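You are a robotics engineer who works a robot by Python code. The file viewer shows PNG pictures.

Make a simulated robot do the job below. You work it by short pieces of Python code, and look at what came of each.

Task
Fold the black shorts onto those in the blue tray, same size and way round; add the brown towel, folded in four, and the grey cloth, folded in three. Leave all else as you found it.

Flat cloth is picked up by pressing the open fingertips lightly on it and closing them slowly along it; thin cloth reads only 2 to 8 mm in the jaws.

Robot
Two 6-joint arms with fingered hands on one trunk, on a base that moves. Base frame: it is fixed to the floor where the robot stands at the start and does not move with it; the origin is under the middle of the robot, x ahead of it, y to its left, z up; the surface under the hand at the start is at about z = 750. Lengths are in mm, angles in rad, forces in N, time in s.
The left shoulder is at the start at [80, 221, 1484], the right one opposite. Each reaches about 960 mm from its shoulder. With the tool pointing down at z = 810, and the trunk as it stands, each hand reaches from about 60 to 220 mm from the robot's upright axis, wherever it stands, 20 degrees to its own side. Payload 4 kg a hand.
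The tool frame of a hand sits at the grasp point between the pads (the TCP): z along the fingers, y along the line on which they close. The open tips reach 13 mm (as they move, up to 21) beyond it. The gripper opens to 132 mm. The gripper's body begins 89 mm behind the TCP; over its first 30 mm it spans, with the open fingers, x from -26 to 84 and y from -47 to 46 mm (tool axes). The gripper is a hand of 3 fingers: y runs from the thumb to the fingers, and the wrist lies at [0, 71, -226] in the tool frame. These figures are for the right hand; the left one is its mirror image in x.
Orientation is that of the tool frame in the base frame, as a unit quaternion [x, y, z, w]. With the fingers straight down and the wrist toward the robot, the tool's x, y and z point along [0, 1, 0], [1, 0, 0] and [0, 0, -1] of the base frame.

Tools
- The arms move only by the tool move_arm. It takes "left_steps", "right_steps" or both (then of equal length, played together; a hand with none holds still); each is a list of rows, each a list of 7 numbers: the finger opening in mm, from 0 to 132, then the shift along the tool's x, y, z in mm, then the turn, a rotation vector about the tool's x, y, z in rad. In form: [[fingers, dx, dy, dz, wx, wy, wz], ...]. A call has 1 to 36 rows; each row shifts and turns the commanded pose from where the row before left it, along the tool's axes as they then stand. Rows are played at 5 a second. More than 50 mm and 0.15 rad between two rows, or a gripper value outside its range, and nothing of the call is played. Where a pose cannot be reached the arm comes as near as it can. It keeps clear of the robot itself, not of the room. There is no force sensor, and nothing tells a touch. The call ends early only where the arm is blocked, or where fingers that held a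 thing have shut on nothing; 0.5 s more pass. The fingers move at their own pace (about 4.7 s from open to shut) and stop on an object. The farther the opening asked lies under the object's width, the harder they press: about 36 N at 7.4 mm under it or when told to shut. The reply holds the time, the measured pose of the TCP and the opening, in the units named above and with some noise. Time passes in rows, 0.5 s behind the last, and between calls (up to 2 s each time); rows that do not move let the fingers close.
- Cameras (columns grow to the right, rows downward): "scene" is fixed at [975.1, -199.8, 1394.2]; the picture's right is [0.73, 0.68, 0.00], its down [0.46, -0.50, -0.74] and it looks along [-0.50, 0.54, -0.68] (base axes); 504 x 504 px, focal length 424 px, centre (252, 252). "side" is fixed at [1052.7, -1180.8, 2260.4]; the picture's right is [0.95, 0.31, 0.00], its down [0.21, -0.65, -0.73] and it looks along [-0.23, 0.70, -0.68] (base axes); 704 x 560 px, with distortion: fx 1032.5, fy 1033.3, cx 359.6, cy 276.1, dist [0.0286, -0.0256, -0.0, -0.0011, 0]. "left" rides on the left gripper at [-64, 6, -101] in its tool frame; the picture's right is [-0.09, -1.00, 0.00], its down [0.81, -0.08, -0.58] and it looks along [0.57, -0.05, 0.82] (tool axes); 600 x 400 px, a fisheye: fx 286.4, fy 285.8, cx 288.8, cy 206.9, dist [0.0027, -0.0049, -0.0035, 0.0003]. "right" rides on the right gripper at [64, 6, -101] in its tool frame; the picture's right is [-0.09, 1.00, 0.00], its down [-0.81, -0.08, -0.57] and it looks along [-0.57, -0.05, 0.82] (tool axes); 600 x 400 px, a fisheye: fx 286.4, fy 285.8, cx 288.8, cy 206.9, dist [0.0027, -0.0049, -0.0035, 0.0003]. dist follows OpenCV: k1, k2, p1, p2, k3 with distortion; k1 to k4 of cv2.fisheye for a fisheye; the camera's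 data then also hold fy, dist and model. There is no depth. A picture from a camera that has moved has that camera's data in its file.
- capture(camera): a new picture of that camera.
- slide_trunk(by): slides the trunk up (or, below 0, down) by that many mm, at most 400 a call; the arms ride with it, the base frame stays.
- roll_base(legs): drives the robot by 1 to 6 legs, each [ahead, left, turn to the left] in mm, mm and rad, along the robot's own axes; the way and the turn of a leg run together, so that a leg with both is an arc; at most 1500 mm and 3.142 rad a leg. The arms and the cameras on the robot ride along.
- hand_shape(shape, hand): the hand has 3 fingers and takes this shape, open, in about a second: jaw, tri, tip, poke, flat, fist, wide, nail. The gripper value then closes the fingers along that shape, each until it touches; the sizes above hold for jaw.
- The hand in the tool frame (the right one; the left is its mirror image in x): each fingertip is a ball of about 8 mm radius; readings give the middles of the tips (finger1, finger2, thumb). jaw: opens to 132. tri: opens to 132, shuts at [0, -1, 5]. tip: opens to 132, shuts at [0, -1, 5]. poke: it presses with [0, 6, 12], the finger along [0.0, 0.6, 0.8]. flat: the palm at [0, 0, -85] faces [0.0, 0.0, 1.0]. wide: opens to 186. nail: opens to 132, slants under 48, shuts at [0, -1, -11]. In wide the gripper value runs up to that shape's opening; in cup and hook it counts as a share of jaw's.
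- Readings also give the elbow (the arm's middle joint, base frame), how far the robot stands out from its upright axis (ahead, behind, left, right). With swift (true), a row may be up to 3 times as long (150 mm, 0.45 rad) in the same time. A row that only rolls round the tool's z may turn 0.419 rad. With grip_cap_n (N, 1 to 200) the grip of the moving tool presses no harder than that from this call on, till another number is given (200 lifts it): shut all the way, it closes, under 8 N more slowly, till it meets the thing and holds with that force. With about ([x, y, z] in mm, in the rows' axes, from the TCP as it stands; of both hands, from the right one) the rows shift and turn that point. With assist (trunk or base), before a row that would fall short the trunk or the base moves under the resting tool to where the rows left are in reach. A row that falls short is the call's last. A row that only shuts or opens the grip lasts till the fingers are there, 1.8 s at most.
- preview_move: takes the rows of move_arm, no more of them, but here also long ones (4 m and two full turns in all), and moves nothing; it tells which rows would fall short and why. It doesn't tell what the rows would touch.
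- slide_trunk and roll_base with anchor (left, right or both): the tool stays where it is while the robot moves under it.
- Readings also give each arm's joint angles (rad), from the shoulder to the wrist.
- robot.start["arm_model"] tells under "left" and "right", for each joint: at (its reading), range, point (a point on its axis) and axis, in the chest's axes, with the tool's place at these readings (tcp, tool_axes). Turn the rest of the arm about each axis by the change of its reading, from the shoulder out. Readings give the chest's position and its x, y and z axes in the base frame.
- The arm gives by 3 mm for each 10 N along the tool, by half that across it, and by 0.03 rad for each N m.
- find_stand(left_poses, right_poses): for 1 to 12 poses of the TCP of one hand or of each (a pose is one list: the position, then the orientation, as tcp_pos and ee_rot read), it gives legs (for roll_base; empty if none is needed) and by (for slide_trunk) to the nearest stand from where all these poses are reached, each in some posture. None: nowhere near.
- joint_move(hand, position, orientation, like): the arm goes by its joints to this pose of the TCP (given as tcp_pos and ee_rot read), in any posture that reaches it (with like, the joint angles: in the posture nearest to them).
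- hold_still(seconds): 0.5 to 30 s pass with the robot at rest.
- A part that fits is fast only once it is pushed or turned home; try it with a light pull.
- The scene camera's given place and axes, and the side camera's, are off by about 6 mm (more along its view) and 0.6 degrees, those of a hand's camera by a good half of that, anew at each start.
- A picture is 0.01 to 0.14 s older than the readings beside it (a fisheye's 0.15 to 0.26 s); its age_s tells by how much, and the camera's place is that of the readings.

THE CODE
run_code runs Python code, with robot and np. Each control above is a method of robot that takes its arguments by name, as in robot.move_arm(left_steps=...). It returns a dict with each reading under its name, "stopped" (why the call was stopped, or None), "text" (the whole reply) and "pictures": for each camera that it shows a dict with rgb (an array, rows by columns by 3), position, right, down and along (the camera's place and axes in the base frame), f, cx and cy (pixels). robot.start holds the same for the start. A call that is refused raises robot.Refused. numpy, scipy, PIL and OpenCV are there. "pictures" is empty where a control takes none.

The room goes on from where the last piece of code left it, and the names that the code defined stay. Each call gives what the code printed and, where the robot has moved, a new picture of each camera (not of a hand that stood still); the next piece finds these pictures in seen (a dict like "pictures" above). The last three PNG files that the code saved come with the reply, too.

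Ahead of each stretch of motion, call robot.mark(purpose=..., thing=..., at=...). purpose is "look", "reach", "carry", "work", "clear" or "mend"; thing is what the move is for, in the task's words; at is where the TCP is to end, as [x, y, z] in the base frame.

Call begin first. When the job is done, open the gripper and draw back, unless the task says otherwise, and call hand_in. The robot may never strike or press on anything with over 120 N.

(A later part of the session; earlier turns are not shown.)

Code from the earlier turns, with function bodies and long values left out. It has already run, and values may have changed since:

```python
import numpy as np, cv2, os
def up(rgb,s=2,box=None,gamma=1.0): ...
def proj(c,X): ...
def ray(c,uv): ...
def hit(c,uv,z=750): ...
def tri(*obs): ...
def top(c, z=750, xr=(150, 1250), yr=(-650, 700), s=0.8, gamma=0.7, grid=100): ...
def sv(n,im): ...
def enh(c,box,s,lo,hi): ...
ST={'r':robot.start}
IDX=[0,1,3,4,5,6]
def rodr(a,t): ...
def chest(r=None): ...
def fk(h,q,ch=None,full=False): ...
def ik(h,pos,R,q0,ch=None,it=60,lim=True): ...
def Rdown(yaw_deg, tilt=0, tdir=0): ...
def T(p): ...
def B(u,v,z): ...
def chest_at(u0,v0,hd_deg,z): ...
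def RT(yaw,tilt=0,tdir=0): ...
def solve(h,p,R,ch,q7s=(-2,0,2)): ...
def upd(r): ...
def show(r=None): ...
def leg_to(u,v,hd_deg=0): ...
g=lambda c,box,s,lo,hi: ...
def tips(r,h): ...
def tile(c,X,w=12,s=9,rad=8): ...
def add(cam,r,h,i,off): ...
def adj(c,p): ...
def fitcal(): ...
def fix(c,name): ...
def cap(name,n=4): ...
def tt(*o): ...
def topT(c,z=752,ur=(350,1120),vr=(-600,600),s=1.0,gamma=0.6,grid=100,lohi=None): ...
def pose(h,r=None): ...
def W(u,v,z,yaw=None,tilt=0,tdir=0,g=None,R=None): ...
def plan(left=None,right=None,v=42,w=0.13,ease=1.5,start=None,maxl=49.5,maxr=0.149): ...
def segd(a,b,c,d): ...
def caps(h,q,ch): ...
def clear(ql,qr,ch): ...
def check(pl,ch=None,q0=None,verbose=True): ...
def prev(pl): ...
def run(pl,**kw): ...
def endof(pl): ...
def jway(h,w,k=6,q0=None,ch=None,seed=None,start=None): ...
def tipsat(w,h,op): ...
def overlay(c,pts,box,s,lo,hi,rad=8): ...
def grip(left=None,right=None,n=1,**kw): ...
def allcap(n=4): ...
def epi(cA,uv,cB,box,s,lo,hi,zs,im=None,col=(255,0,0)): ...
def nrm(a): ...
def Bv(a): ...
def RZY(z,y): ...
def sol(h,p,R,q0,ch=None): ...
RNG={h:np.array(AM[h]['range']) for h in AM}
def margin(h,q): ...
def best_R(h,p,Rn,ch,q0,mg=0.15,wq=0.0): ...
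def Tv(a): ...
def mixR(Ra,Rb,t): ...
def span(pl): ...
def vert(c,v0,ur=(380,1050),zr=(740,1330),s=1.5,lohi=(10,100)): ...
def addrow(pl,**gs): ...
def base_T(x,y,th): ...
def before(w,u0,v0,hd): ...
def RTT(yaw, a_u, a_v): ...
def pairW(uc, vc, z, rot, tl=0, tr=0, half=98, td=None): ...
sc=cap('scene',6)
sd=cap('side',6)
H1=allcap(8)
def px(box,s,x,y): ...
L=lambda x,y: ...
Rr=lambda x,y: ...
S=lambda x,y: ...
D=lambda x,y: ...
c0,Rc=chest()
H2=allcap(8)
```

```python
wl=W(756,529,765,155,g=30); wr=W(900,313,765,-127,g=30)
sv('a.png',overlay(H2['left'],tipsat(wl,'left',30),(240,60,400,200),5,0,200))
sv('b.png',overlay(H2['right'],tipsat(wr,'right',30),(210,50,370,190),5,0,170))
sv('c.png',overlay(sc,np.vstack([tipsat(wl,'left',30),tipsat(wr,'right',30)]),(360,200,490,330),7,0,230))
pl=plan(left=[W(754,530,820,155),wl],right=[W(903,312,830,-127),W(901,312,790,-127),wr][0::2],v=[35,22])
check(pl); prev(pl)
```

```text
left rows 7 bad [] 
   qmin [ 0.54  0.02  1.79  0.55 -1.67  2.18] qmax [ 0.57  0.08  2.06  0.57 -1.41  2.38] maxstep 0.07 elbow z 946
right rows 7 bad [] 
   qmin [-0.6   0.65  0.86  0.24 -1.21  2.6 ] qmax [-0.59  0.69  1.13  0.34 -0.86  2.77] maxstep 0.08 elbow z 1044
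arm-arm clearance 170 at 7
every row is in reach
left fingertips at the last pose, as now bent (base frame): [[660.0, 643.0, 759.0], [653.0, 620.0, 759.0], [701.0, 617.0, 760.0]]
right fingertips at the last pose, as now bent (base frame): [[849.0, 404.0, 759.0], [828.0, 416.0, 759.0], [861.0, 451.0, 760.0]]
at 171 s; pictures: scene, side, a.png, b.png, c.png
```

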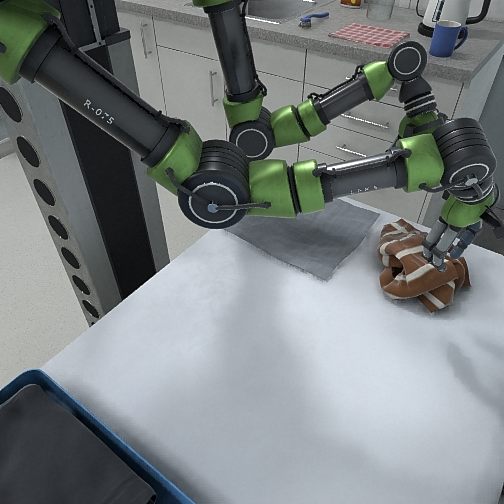

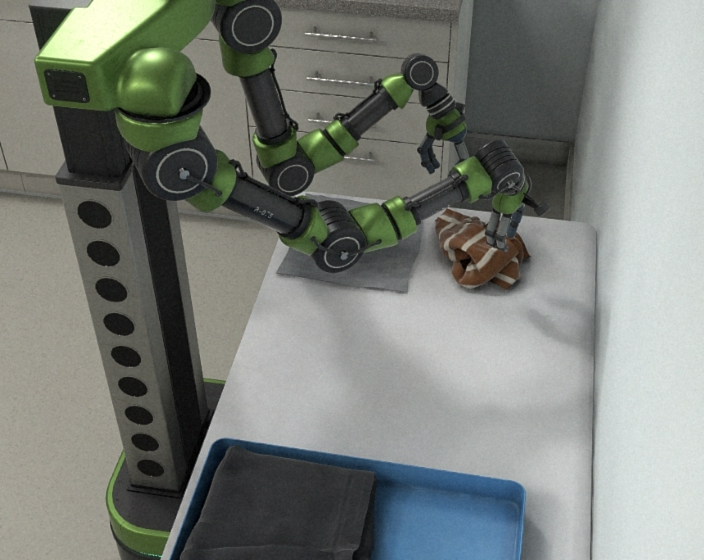

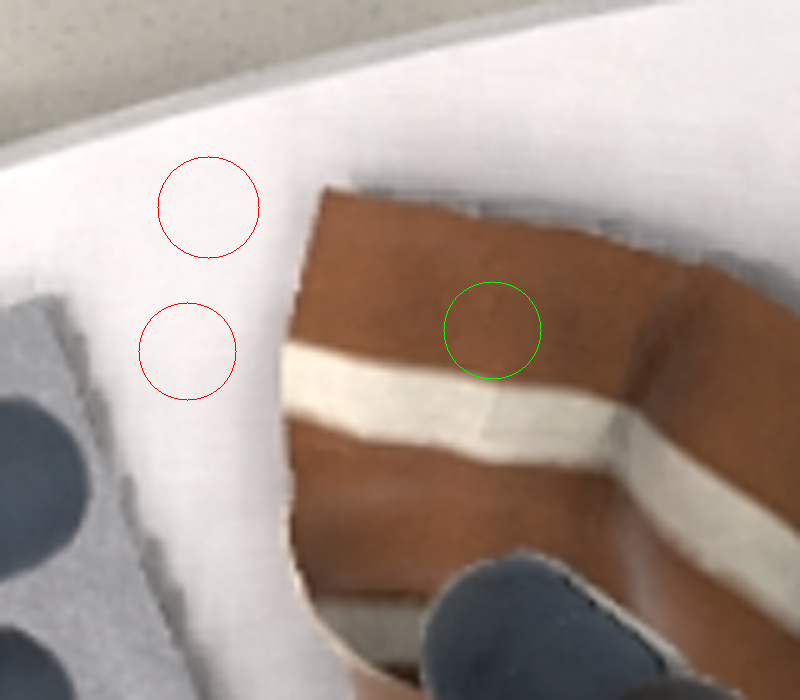

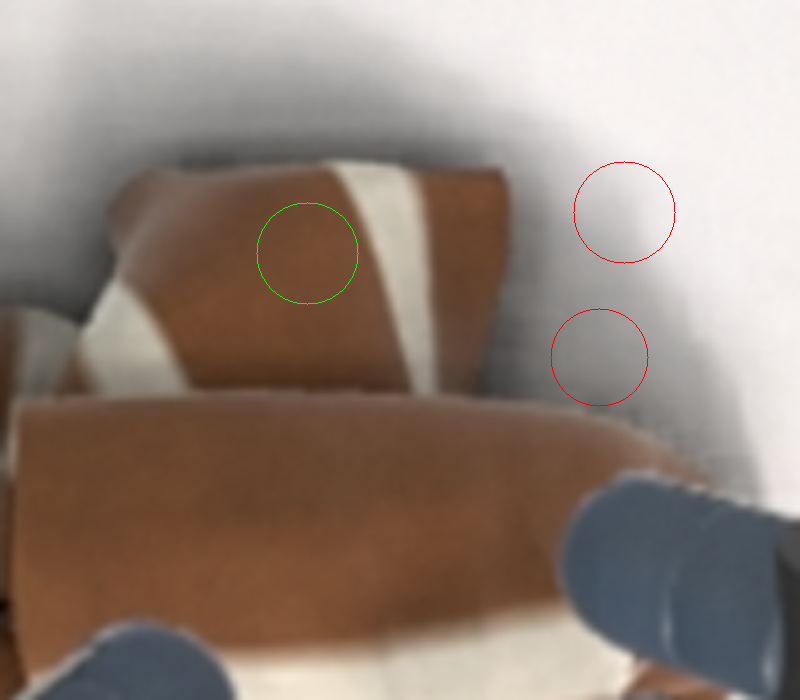

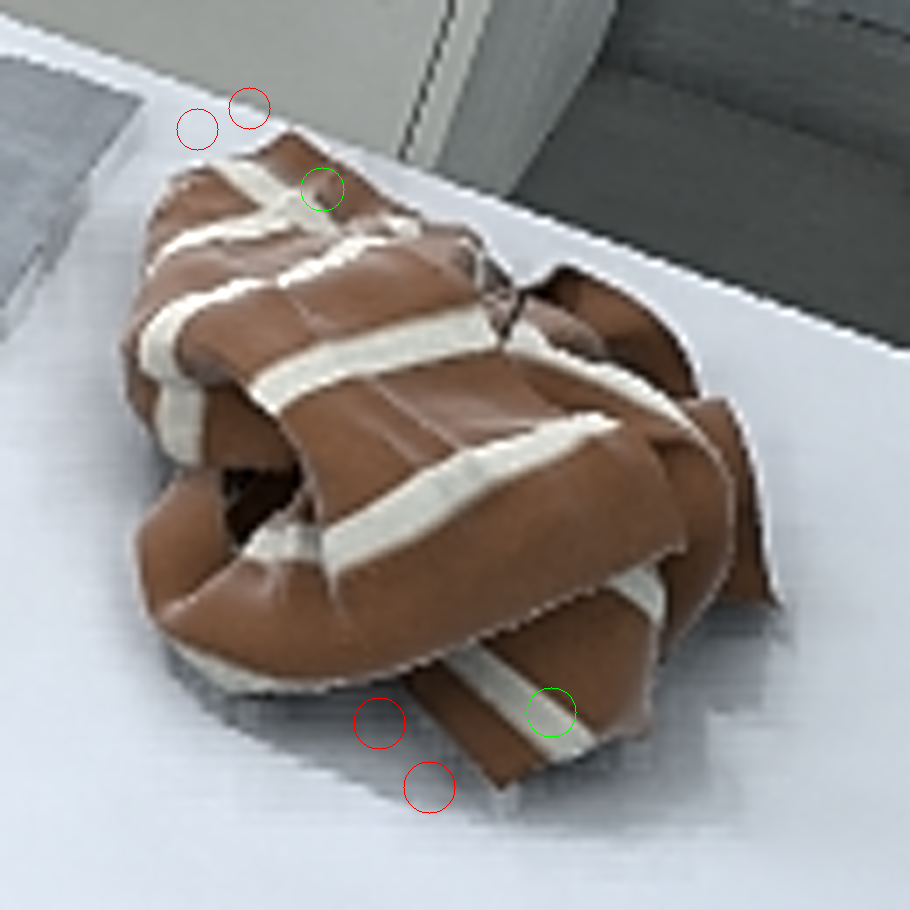

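```python
wl=W(755.5,528,765,155,g=30); wr=W(899.5,314,765,-127,g=30)
pl=plan(left=[W(754,530,820,155),wl],right=[W(904,311,830,-127),wr],v=[35,22])
robot.mark(purpose='reach',thing='brown towel',at=wl[0].tolist())
r=run(pl)
H3=allcap(4)
sv('a.png',enh(H3['left'],(120,40,520,330),2.6,0,200))
sv('b.png',enh(H3['right'],(80,40,480,330),2.6,0,170))
sv('c.png',enh(H3['scene'],(360,200,490,330),7,0,230))
```

```text
t 173.0 stopped None base [262.7, 170.5, 0.14] chest z 1319.9
  left uvz [755.  527.6 764.7] grip 30.6 y [-0.91  0.42  0.  ] z [ 0.  0. -1.] q [ 0.54  0.01  0.    1.81  0.57 -1.41  2.18]
  right uvz [899.  313.4 765.5] grip 30.0 y [-0.6 -0.8 -0. ] z [ 0.  0. -1.] q [-0.6   0.64  0.    0.9   0.26 -0.88  2.72]
  err left [-0.5 -0.4 -0.3] 0.003 tips [[-12.2, 23.3, 5.1], [11.6, 22.4, 4.4], [-0.1, -23.5, 3.3]]
  err right [-0.5 -0.6  0.5] 0.004 tips [[12.0, 23.7, 5.1], [-13.0, 22.6, 5.4], [-0.7, -23.0, 4.0]]
at 173 s; pictures: scene, right, left, side, a.png, b.png, c.png
```

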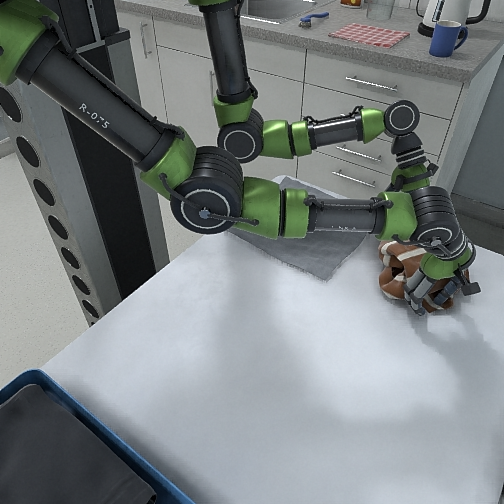

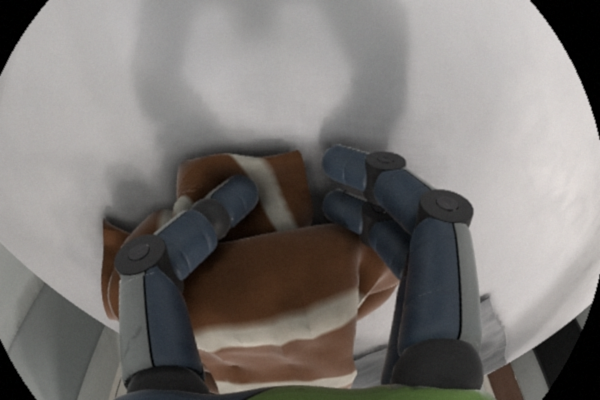

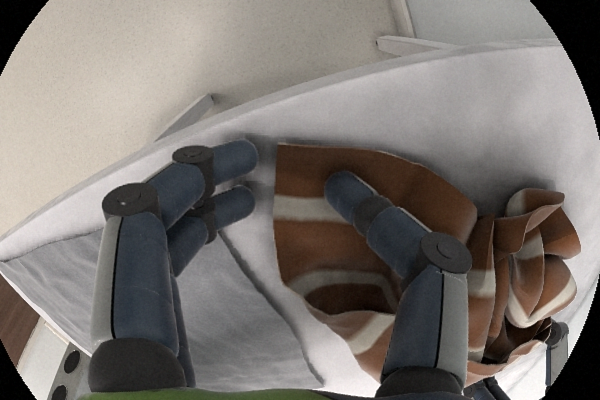

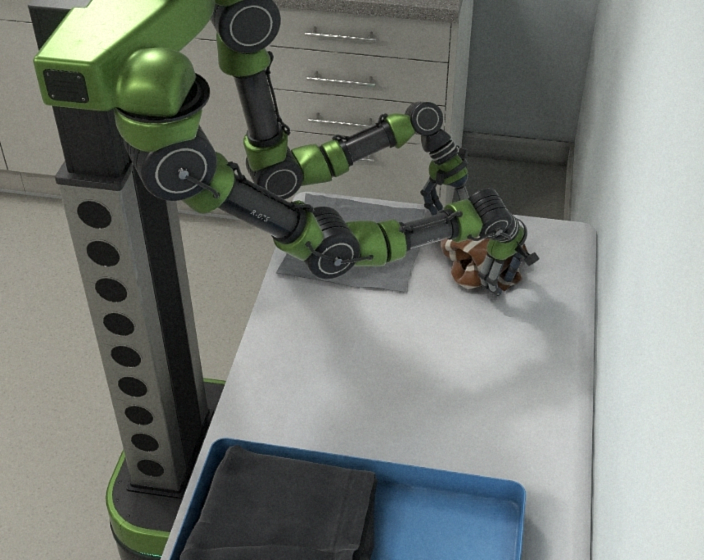

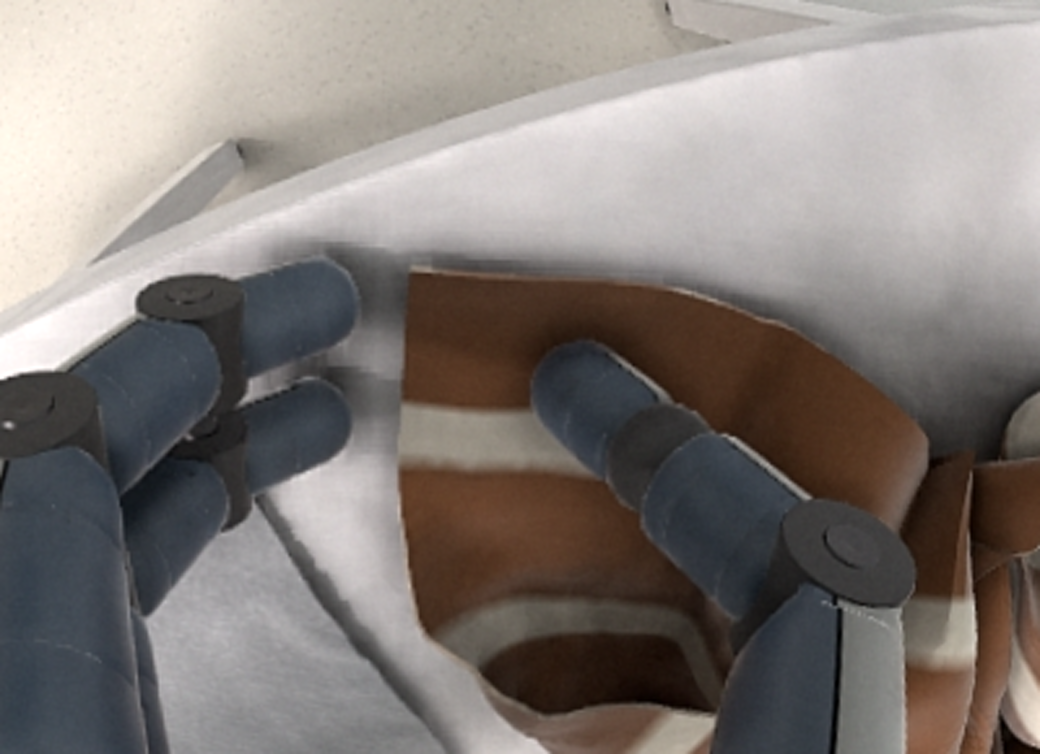

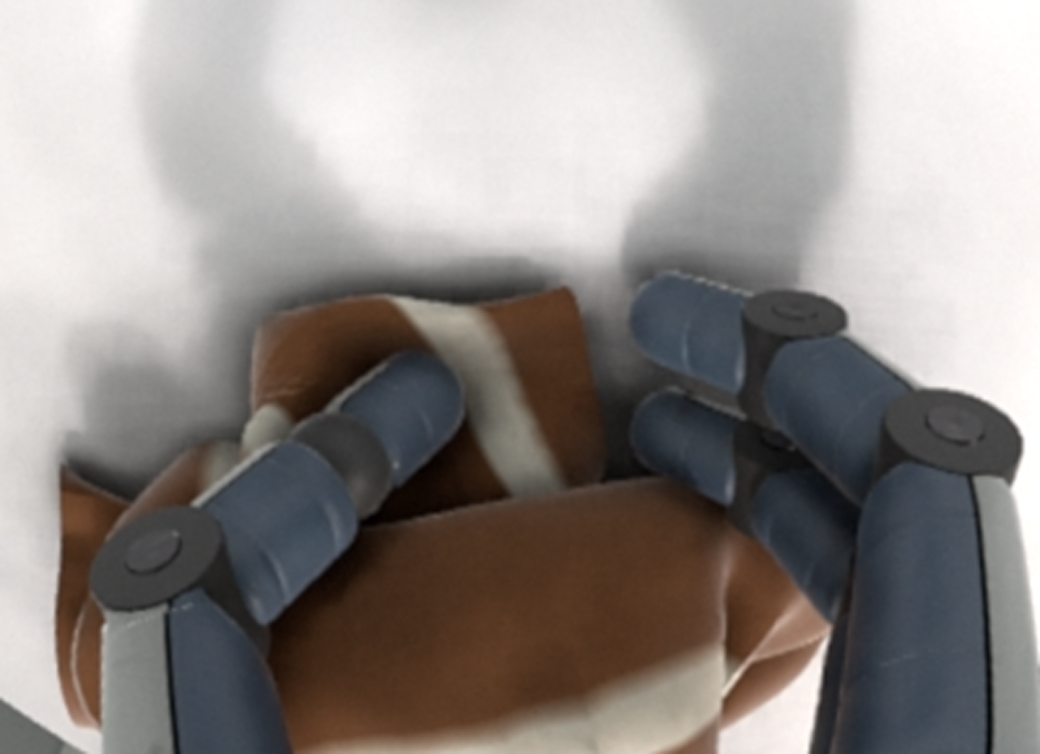

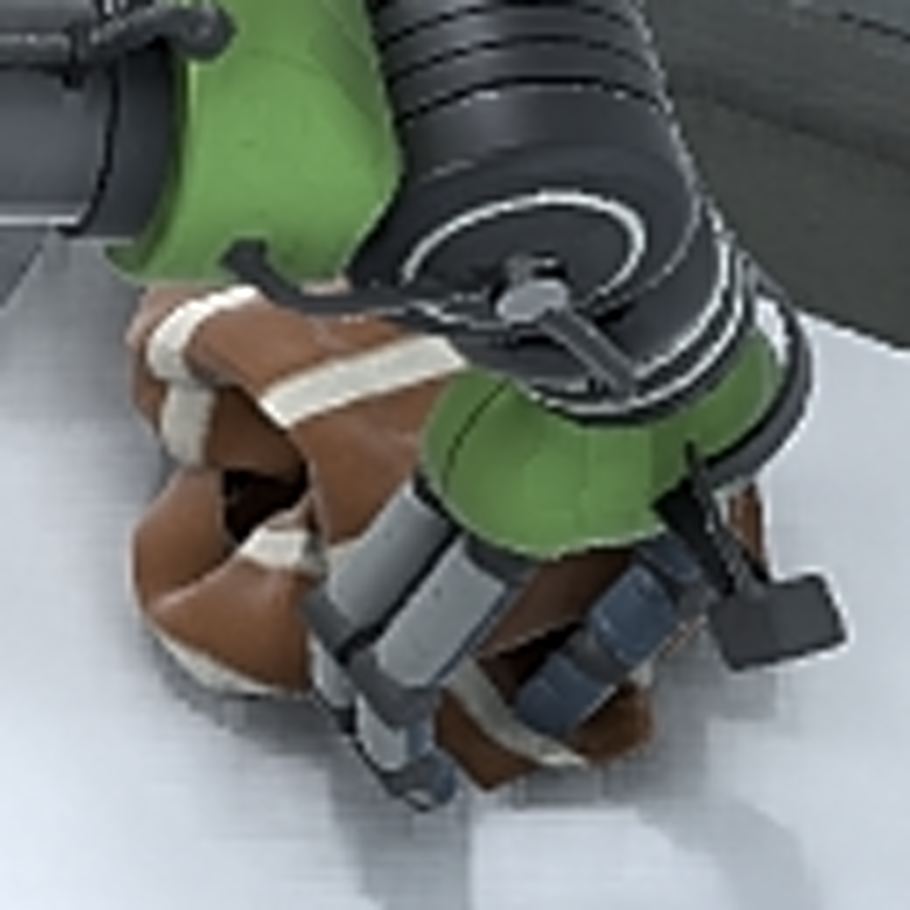

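```python
r=upd(robot.move_arm(left_steps=[[30,0,0,2.5,0,0,0]],right_steps=[[30,0,0,2.0,0,0,0]])); show(); print(r['left_fingertips'],r['right_fingertips'])
zl,zr=T(pose('left')[0])[2],T(pose('right')[0])[2]
if zl>763.0 and zr>763.6:
    r=grip(0,0)
H3=allcap(4)
sv('a.png',enh(H3['left'],(120,40,520,330),2.6,0,200))
sv('b.png',enh(H3['right'],(80,40,480,330),2.6,0,170))
```

```text
t 173.8 stopped None base [262.7, 170.5, 0.14] chest z 1320.0
  left uvz [755.4 527.5 764.4] grip 30.9 y [-0.91  0.42 -0.  ] z [ 0.  0. -1.] q [ 0.54  0.01  0.    1.8   0.58 -1.4   2.18]
  right uvz [899.2 313.7 765.1] grip 30.1 y [-0.6  -0.8  -0.01] z [ 0.01  0.01 -1.  ] q [-0.6   0.64  0.    0.89  0.26 -0.87  2.72]
[[-12.2, 23.3, 5.1], [11.6, 22.4, 4.4], [-0.1, -23.5, 3.3]] [[12.0, 23.7, 5.1], [-13.0, 22.6, 5.4], [-0.7, -23.0, 4.0]]
t 176.6 stopped None base [262.7, 170.5, 0.14] chest z 1319.9
  left uvz [755.2 527.7 764.1] grip 0.0 y [-0.91  0.42 -0.  ] z [ 0.  0. -1.] q [ 0.54  0.01  0.    1.81  0.57 -1.4   2.18]
  right uvz [898.6 314.4 764.5] grip 0.0 y [-0.6 -0.8 -0. ] z [ 0.01  0.   -1.  ] q [-0.6   0.64  0.    0.89  0.26 -0.87  2.72]
  tips [[[-11.8, 1.9, 4.5], [12.0, 1.8, 4.6], [-0.4, -7.4, 1.8]], [[11.5, 3.3, 3.9], [-11.6, 3.4, 5.4], [0.5, -7.7, 3.0]]]
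at 177 s; pictures: scene, right, left, side, a.png, b.png
```

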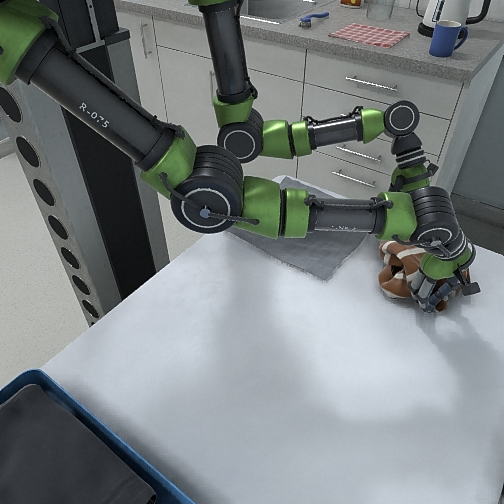

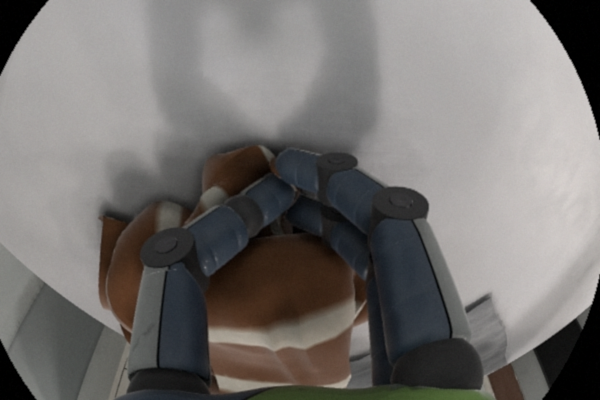

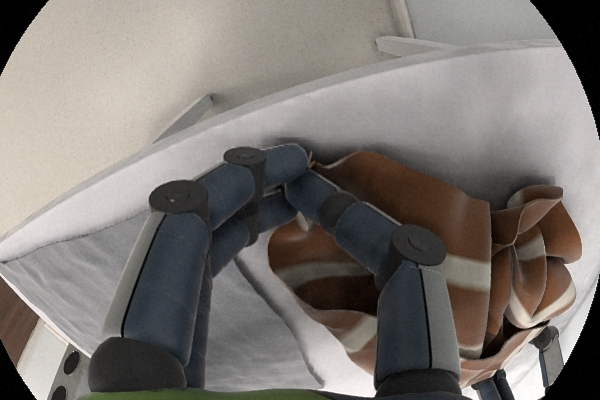

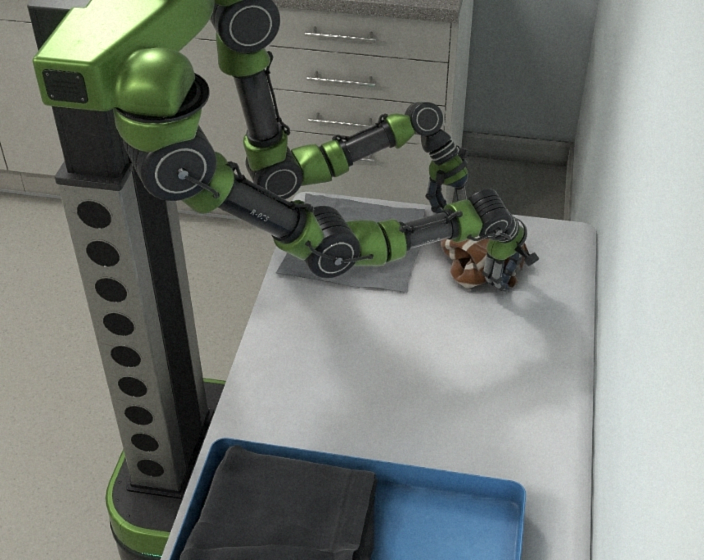

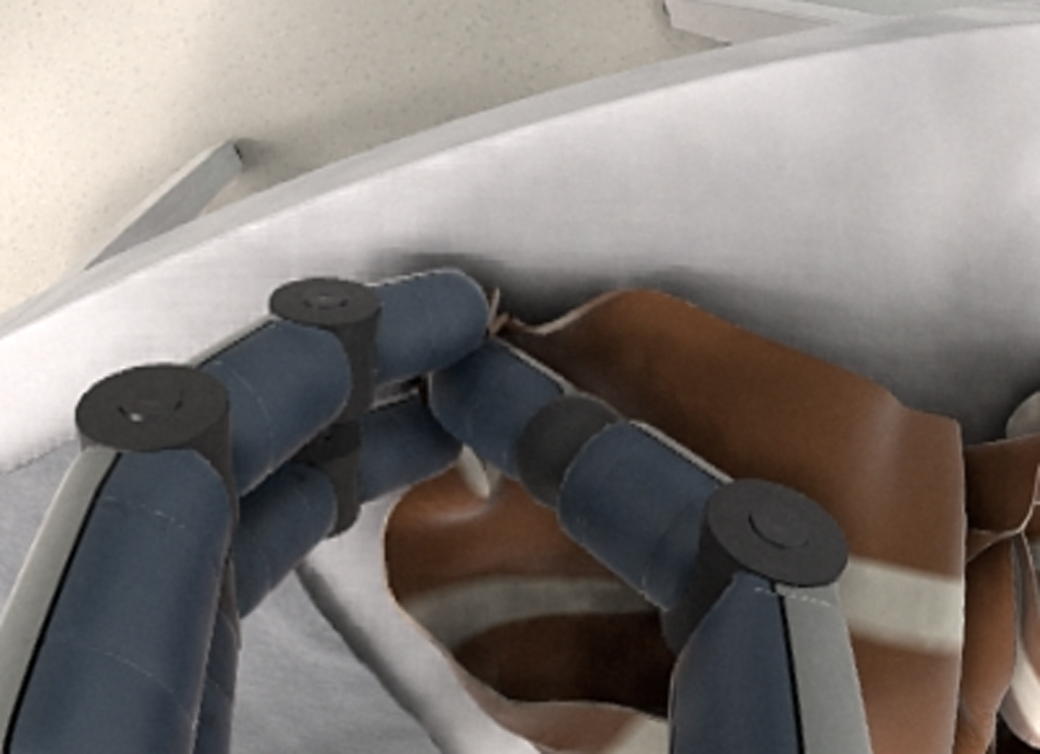

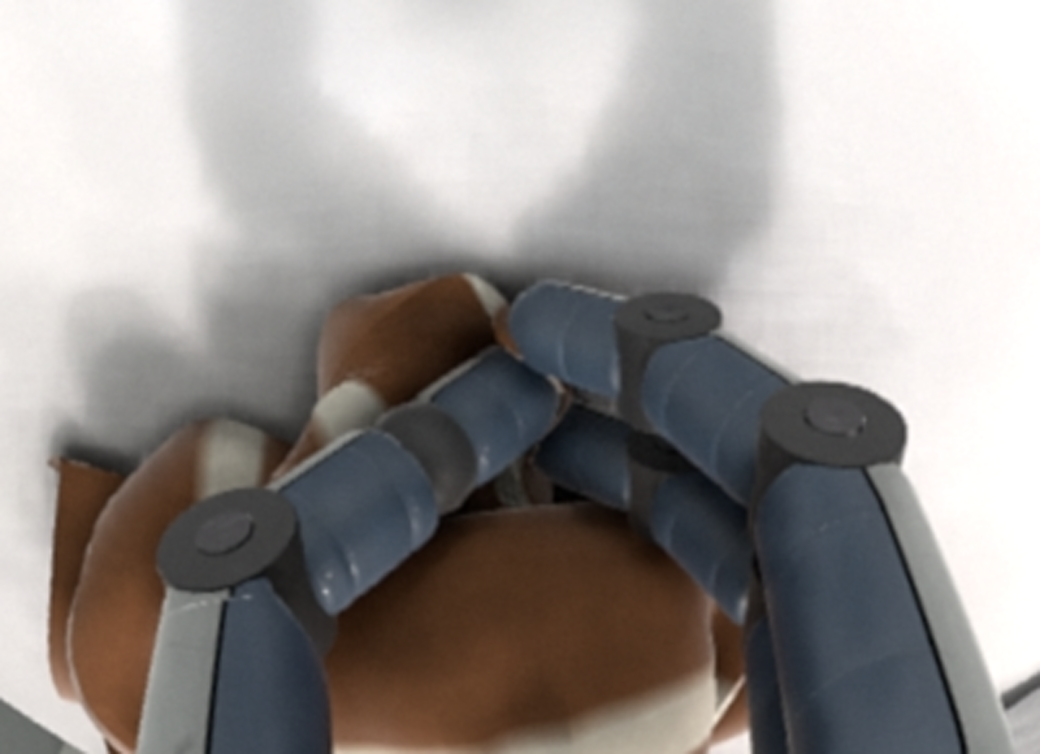

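```python
pl=plan(left=[W(765,522,830,155),W(795,490,920,150),W(810,455,1000,145)],right=[W(900,295,825,-125),W(880,210,915,-110),W(845,115,1000,-95)],v=[25,38,40])
check(pl); span(pl); prev(pl)
```

```text
left rows 11 bad [] 
   qmin [ 0.33  0.02  1.79  0.56 -1.94  2.18] qmax [ 0.54  0.37  2.09  0.6  -1.4   2.56] maxstep 0.06 elbow z 946
right rows 11 bad [] 
   qmin [-0.6   0.52  0.85  0.27 -1.95  2.33] qmax [-0.26  0.66  1.82  0.71 -0.85  2.72] maxstep 0.14 elbow z 1013
arm-arm clearance 167 at 0
span [257, 258, 260, 263, 266, 272, 282, 294, 307, 321, 336, 342]
every row is in reach
left fingertips at the last pose, as now bent (base frame): [[746.0, 571.0, 993.0], [734.0, 550.0, 994.0], [748.0, 556.0, 996.0]]
right fingertips at the last pose, as now bent (base frame): [[835.0, 224.0, 993.0], [811.0, 223.0, 993.0], [823.0, 233.0, 995.0]]
at 177 s; pictures: scene, side
```

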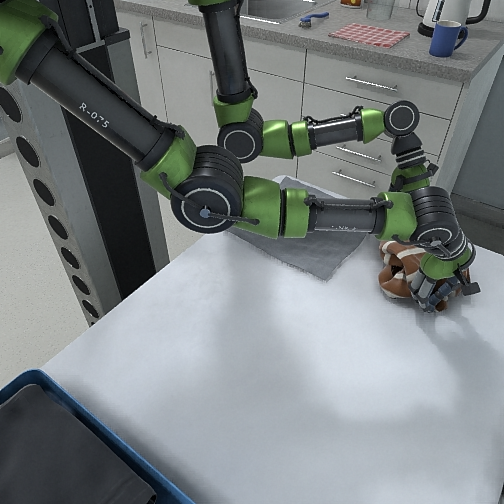

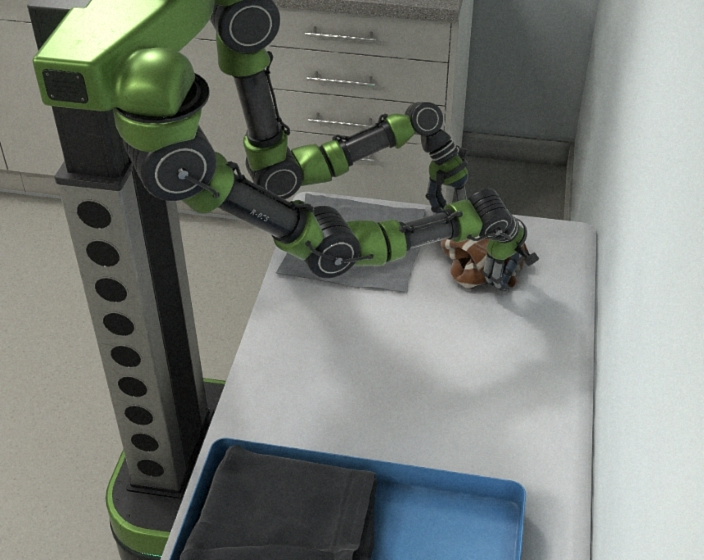

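```python
pl=plan(left=[W(765,522,830,155),W(795,490,920,150),W(812,455,990,145,6,20)],right=[W(900,295,825,-125),W(880,210,915,-110),W(845,115,990,-95,6,20)],v=[25,38,40])
robot.mark(purpose='work',thing='brown towel',at=B(812,455,990).tolist())
r=run(pl)
H4=allcap(3)
sv('a.png',enh(H4['side'],(330,0,630,340),3,0,230))
sv('b.png',enh(H4['scene'],(254,0,504,340),3,0,240))
```

```text
t 179.4 stopped None base [262.7, 170.5, 0.14] chest z 1319.9
  left uvz [812.5 455.3 988.4] grip 0.0 y [-0.82  0.58 -0.06] z [ 0.09  0.03 -0.99] q [ 0.33  0.29  0.    2.16  0.57 -1.84  2.49]
  right uvz [845.7 114.  988. ] grip 0.0 y [-0.09 -0.99 -0.04] z [ 0.09  0.03 -1.  ] q [-0.25  0.44  0.    1.91  0.69 -1.88  2.27]
  err left [ 0.5  0.3 -1.6] 0.005 tips [[-12.2, 0.4, 5.4], [12.0, 1.8, 4.6], [-0.4, -5.8, 2.6]]
  err right [ 0.7 -1.  -2. ] 0.009 tips [[11.7, 1.3, 4.8], [-11.6, 3.4, 5.4], [0.2, -6.0, 1.3]]
at 180 s; pictures: scene, right, left, side, a.png, b.png
```

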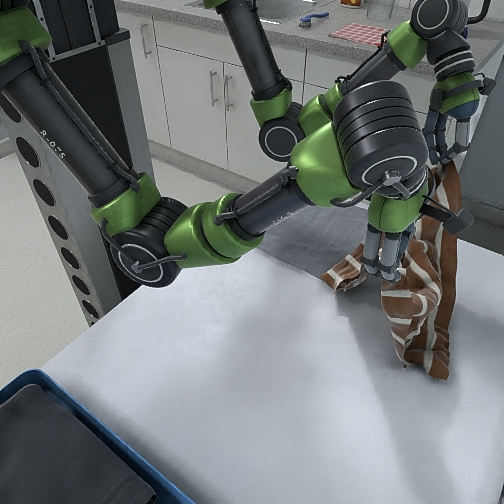

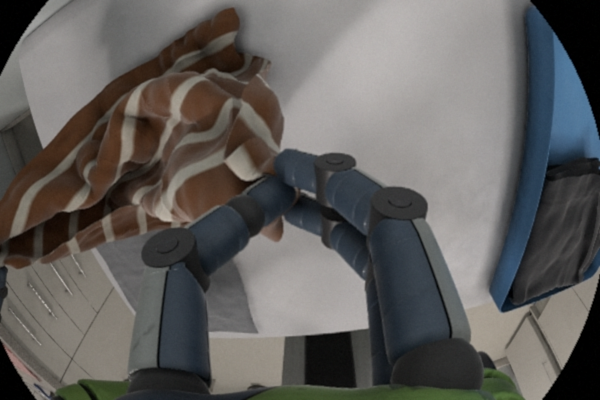

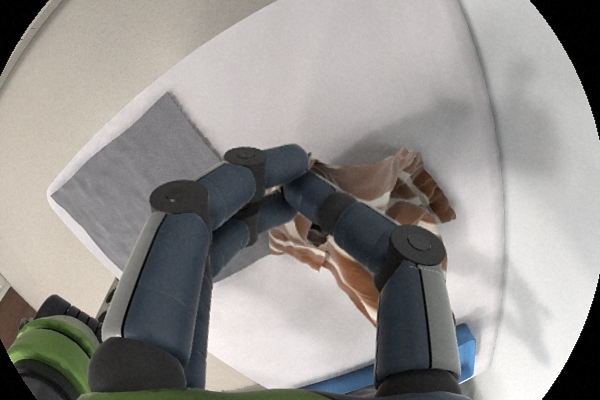

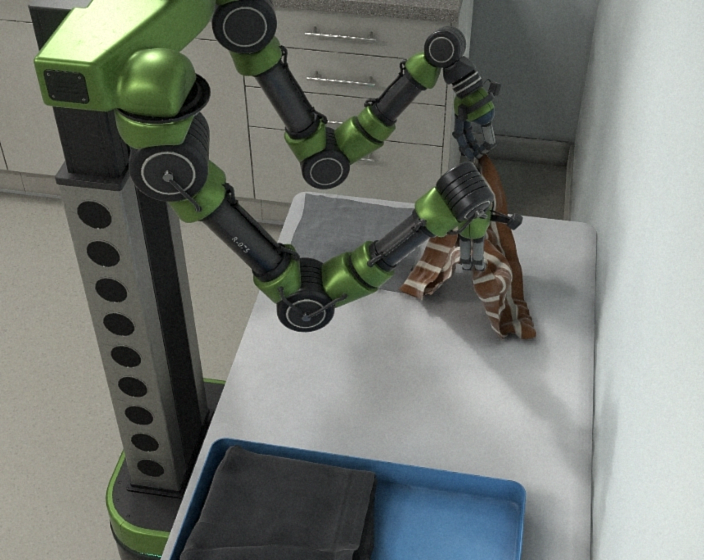

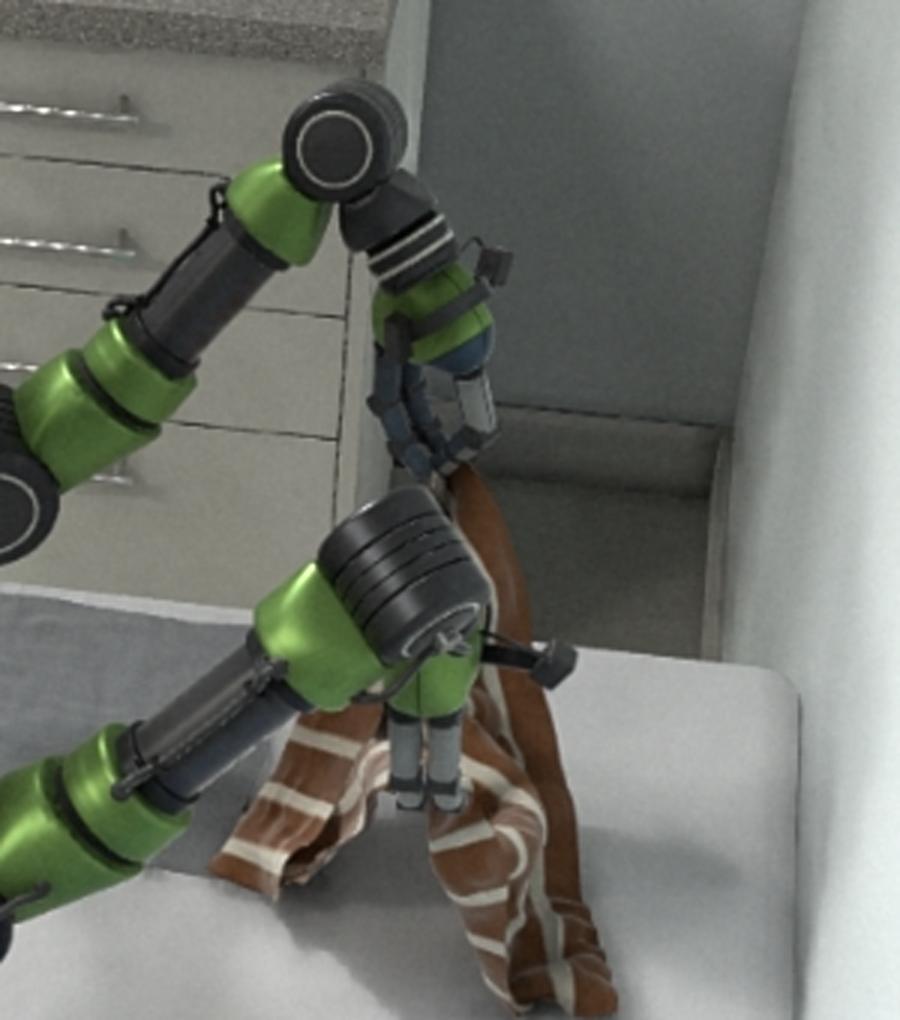

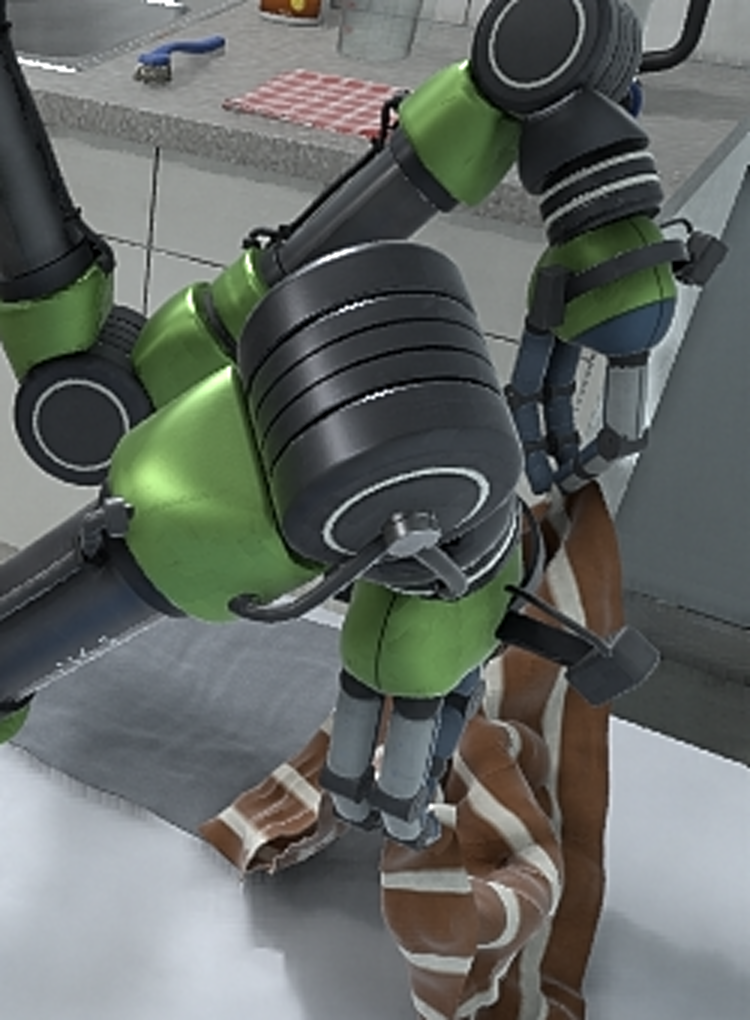

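```python
r=upd(robot.slide_trunk(by=260)); show()
H4=allcap(2)
sv('a.png',enh(H4['side'],(330,0,630,340),3,0,230))
sv('b.png',enh(H4['scene'],(254,0,504,400),2.5,0,240))
```

```text
t 183.6 stopped None base [262.7, 170.5, 0.14] chest z 1579.9
  left uvz [ 813.1  455.3 1246.7] grip 0.0 y [-0.82  0.57 -0.06] z [ 0.09  0.03 -0.99] q [ 0.33  0.28  0.    2.16  0.57 -1.84  2.49]
  right uvz [ 846.2  114.5 1247.4] grip 0.0 y [-0.09 -0.99 -0.04] z [ 0.09  0.03 -1.  ] q [-0.26  0.44  0.    1.91  0.69 -1.88  2.27]
at 184 s; pictures: scene, right, left, side, a.png, b.png
```

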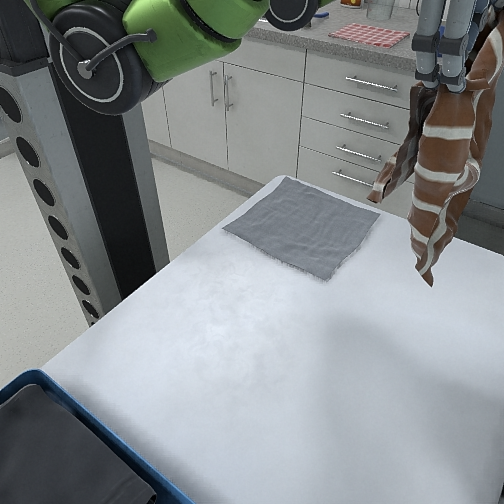

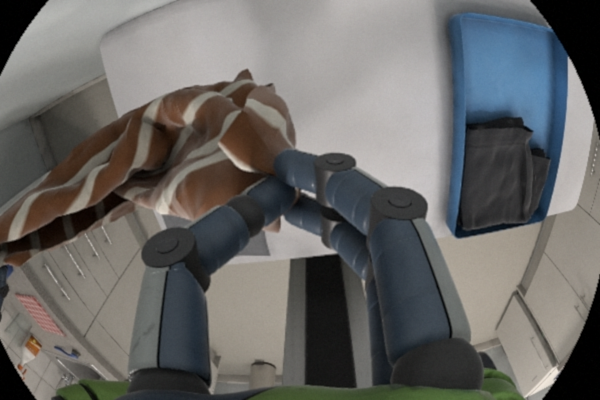

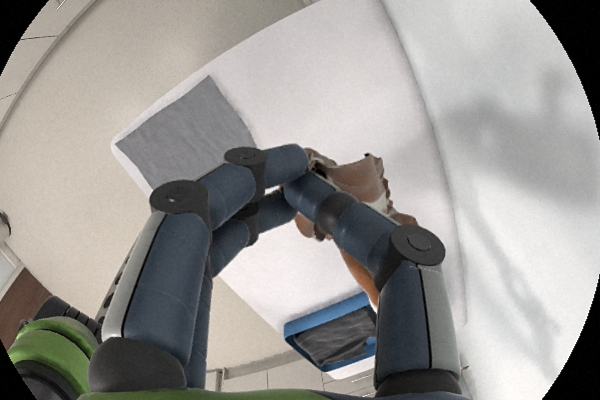

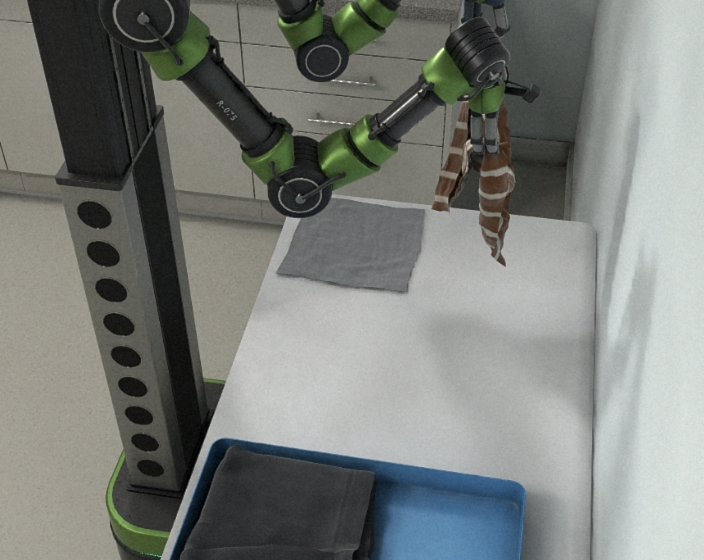

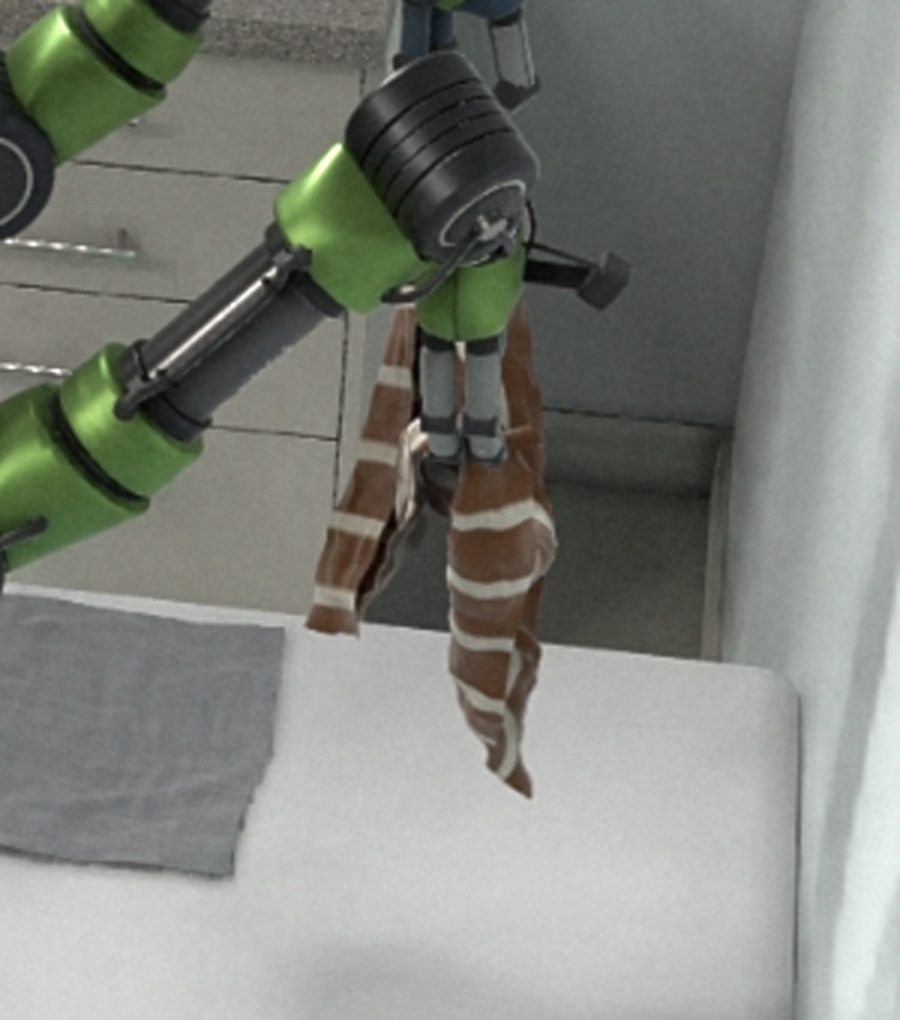

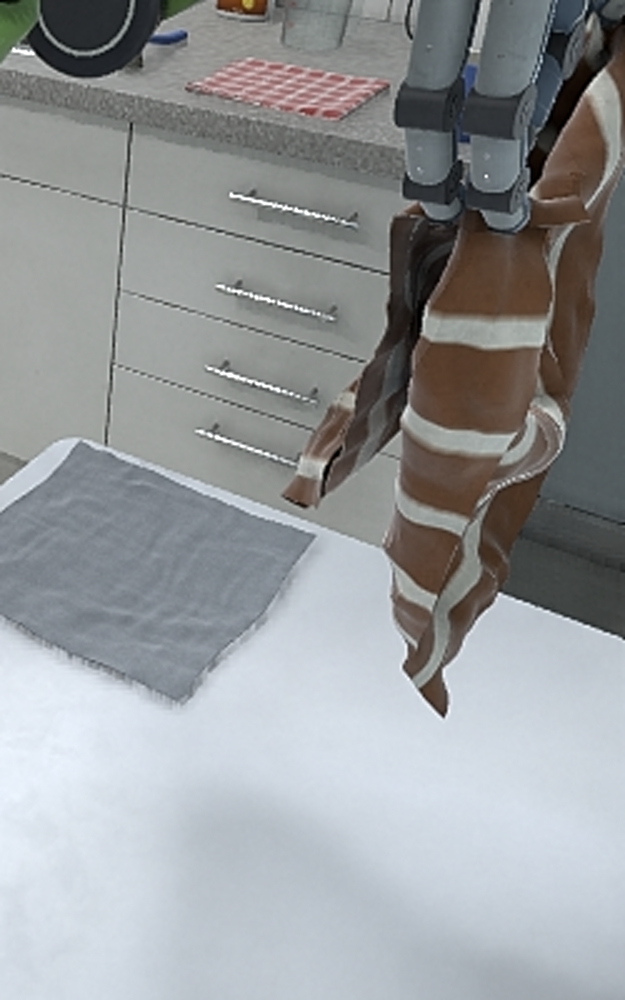

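```python
H5=allcap(6)
sv('a.png',enh(H5['side'],(410,60,550,290),4.5,0,200))
sv('b.png',enh(H5['scene'],(344,0,504,310),3.5,0,220))
sv('c.png',np.vstack([enh(H5['right'],(0,50,340,290),3,0,170),enh(H5['left'],(200,110,540,330),3,0,200)]))
```

```text
at 184 s; pictures: a.png, b.png, c.png
```

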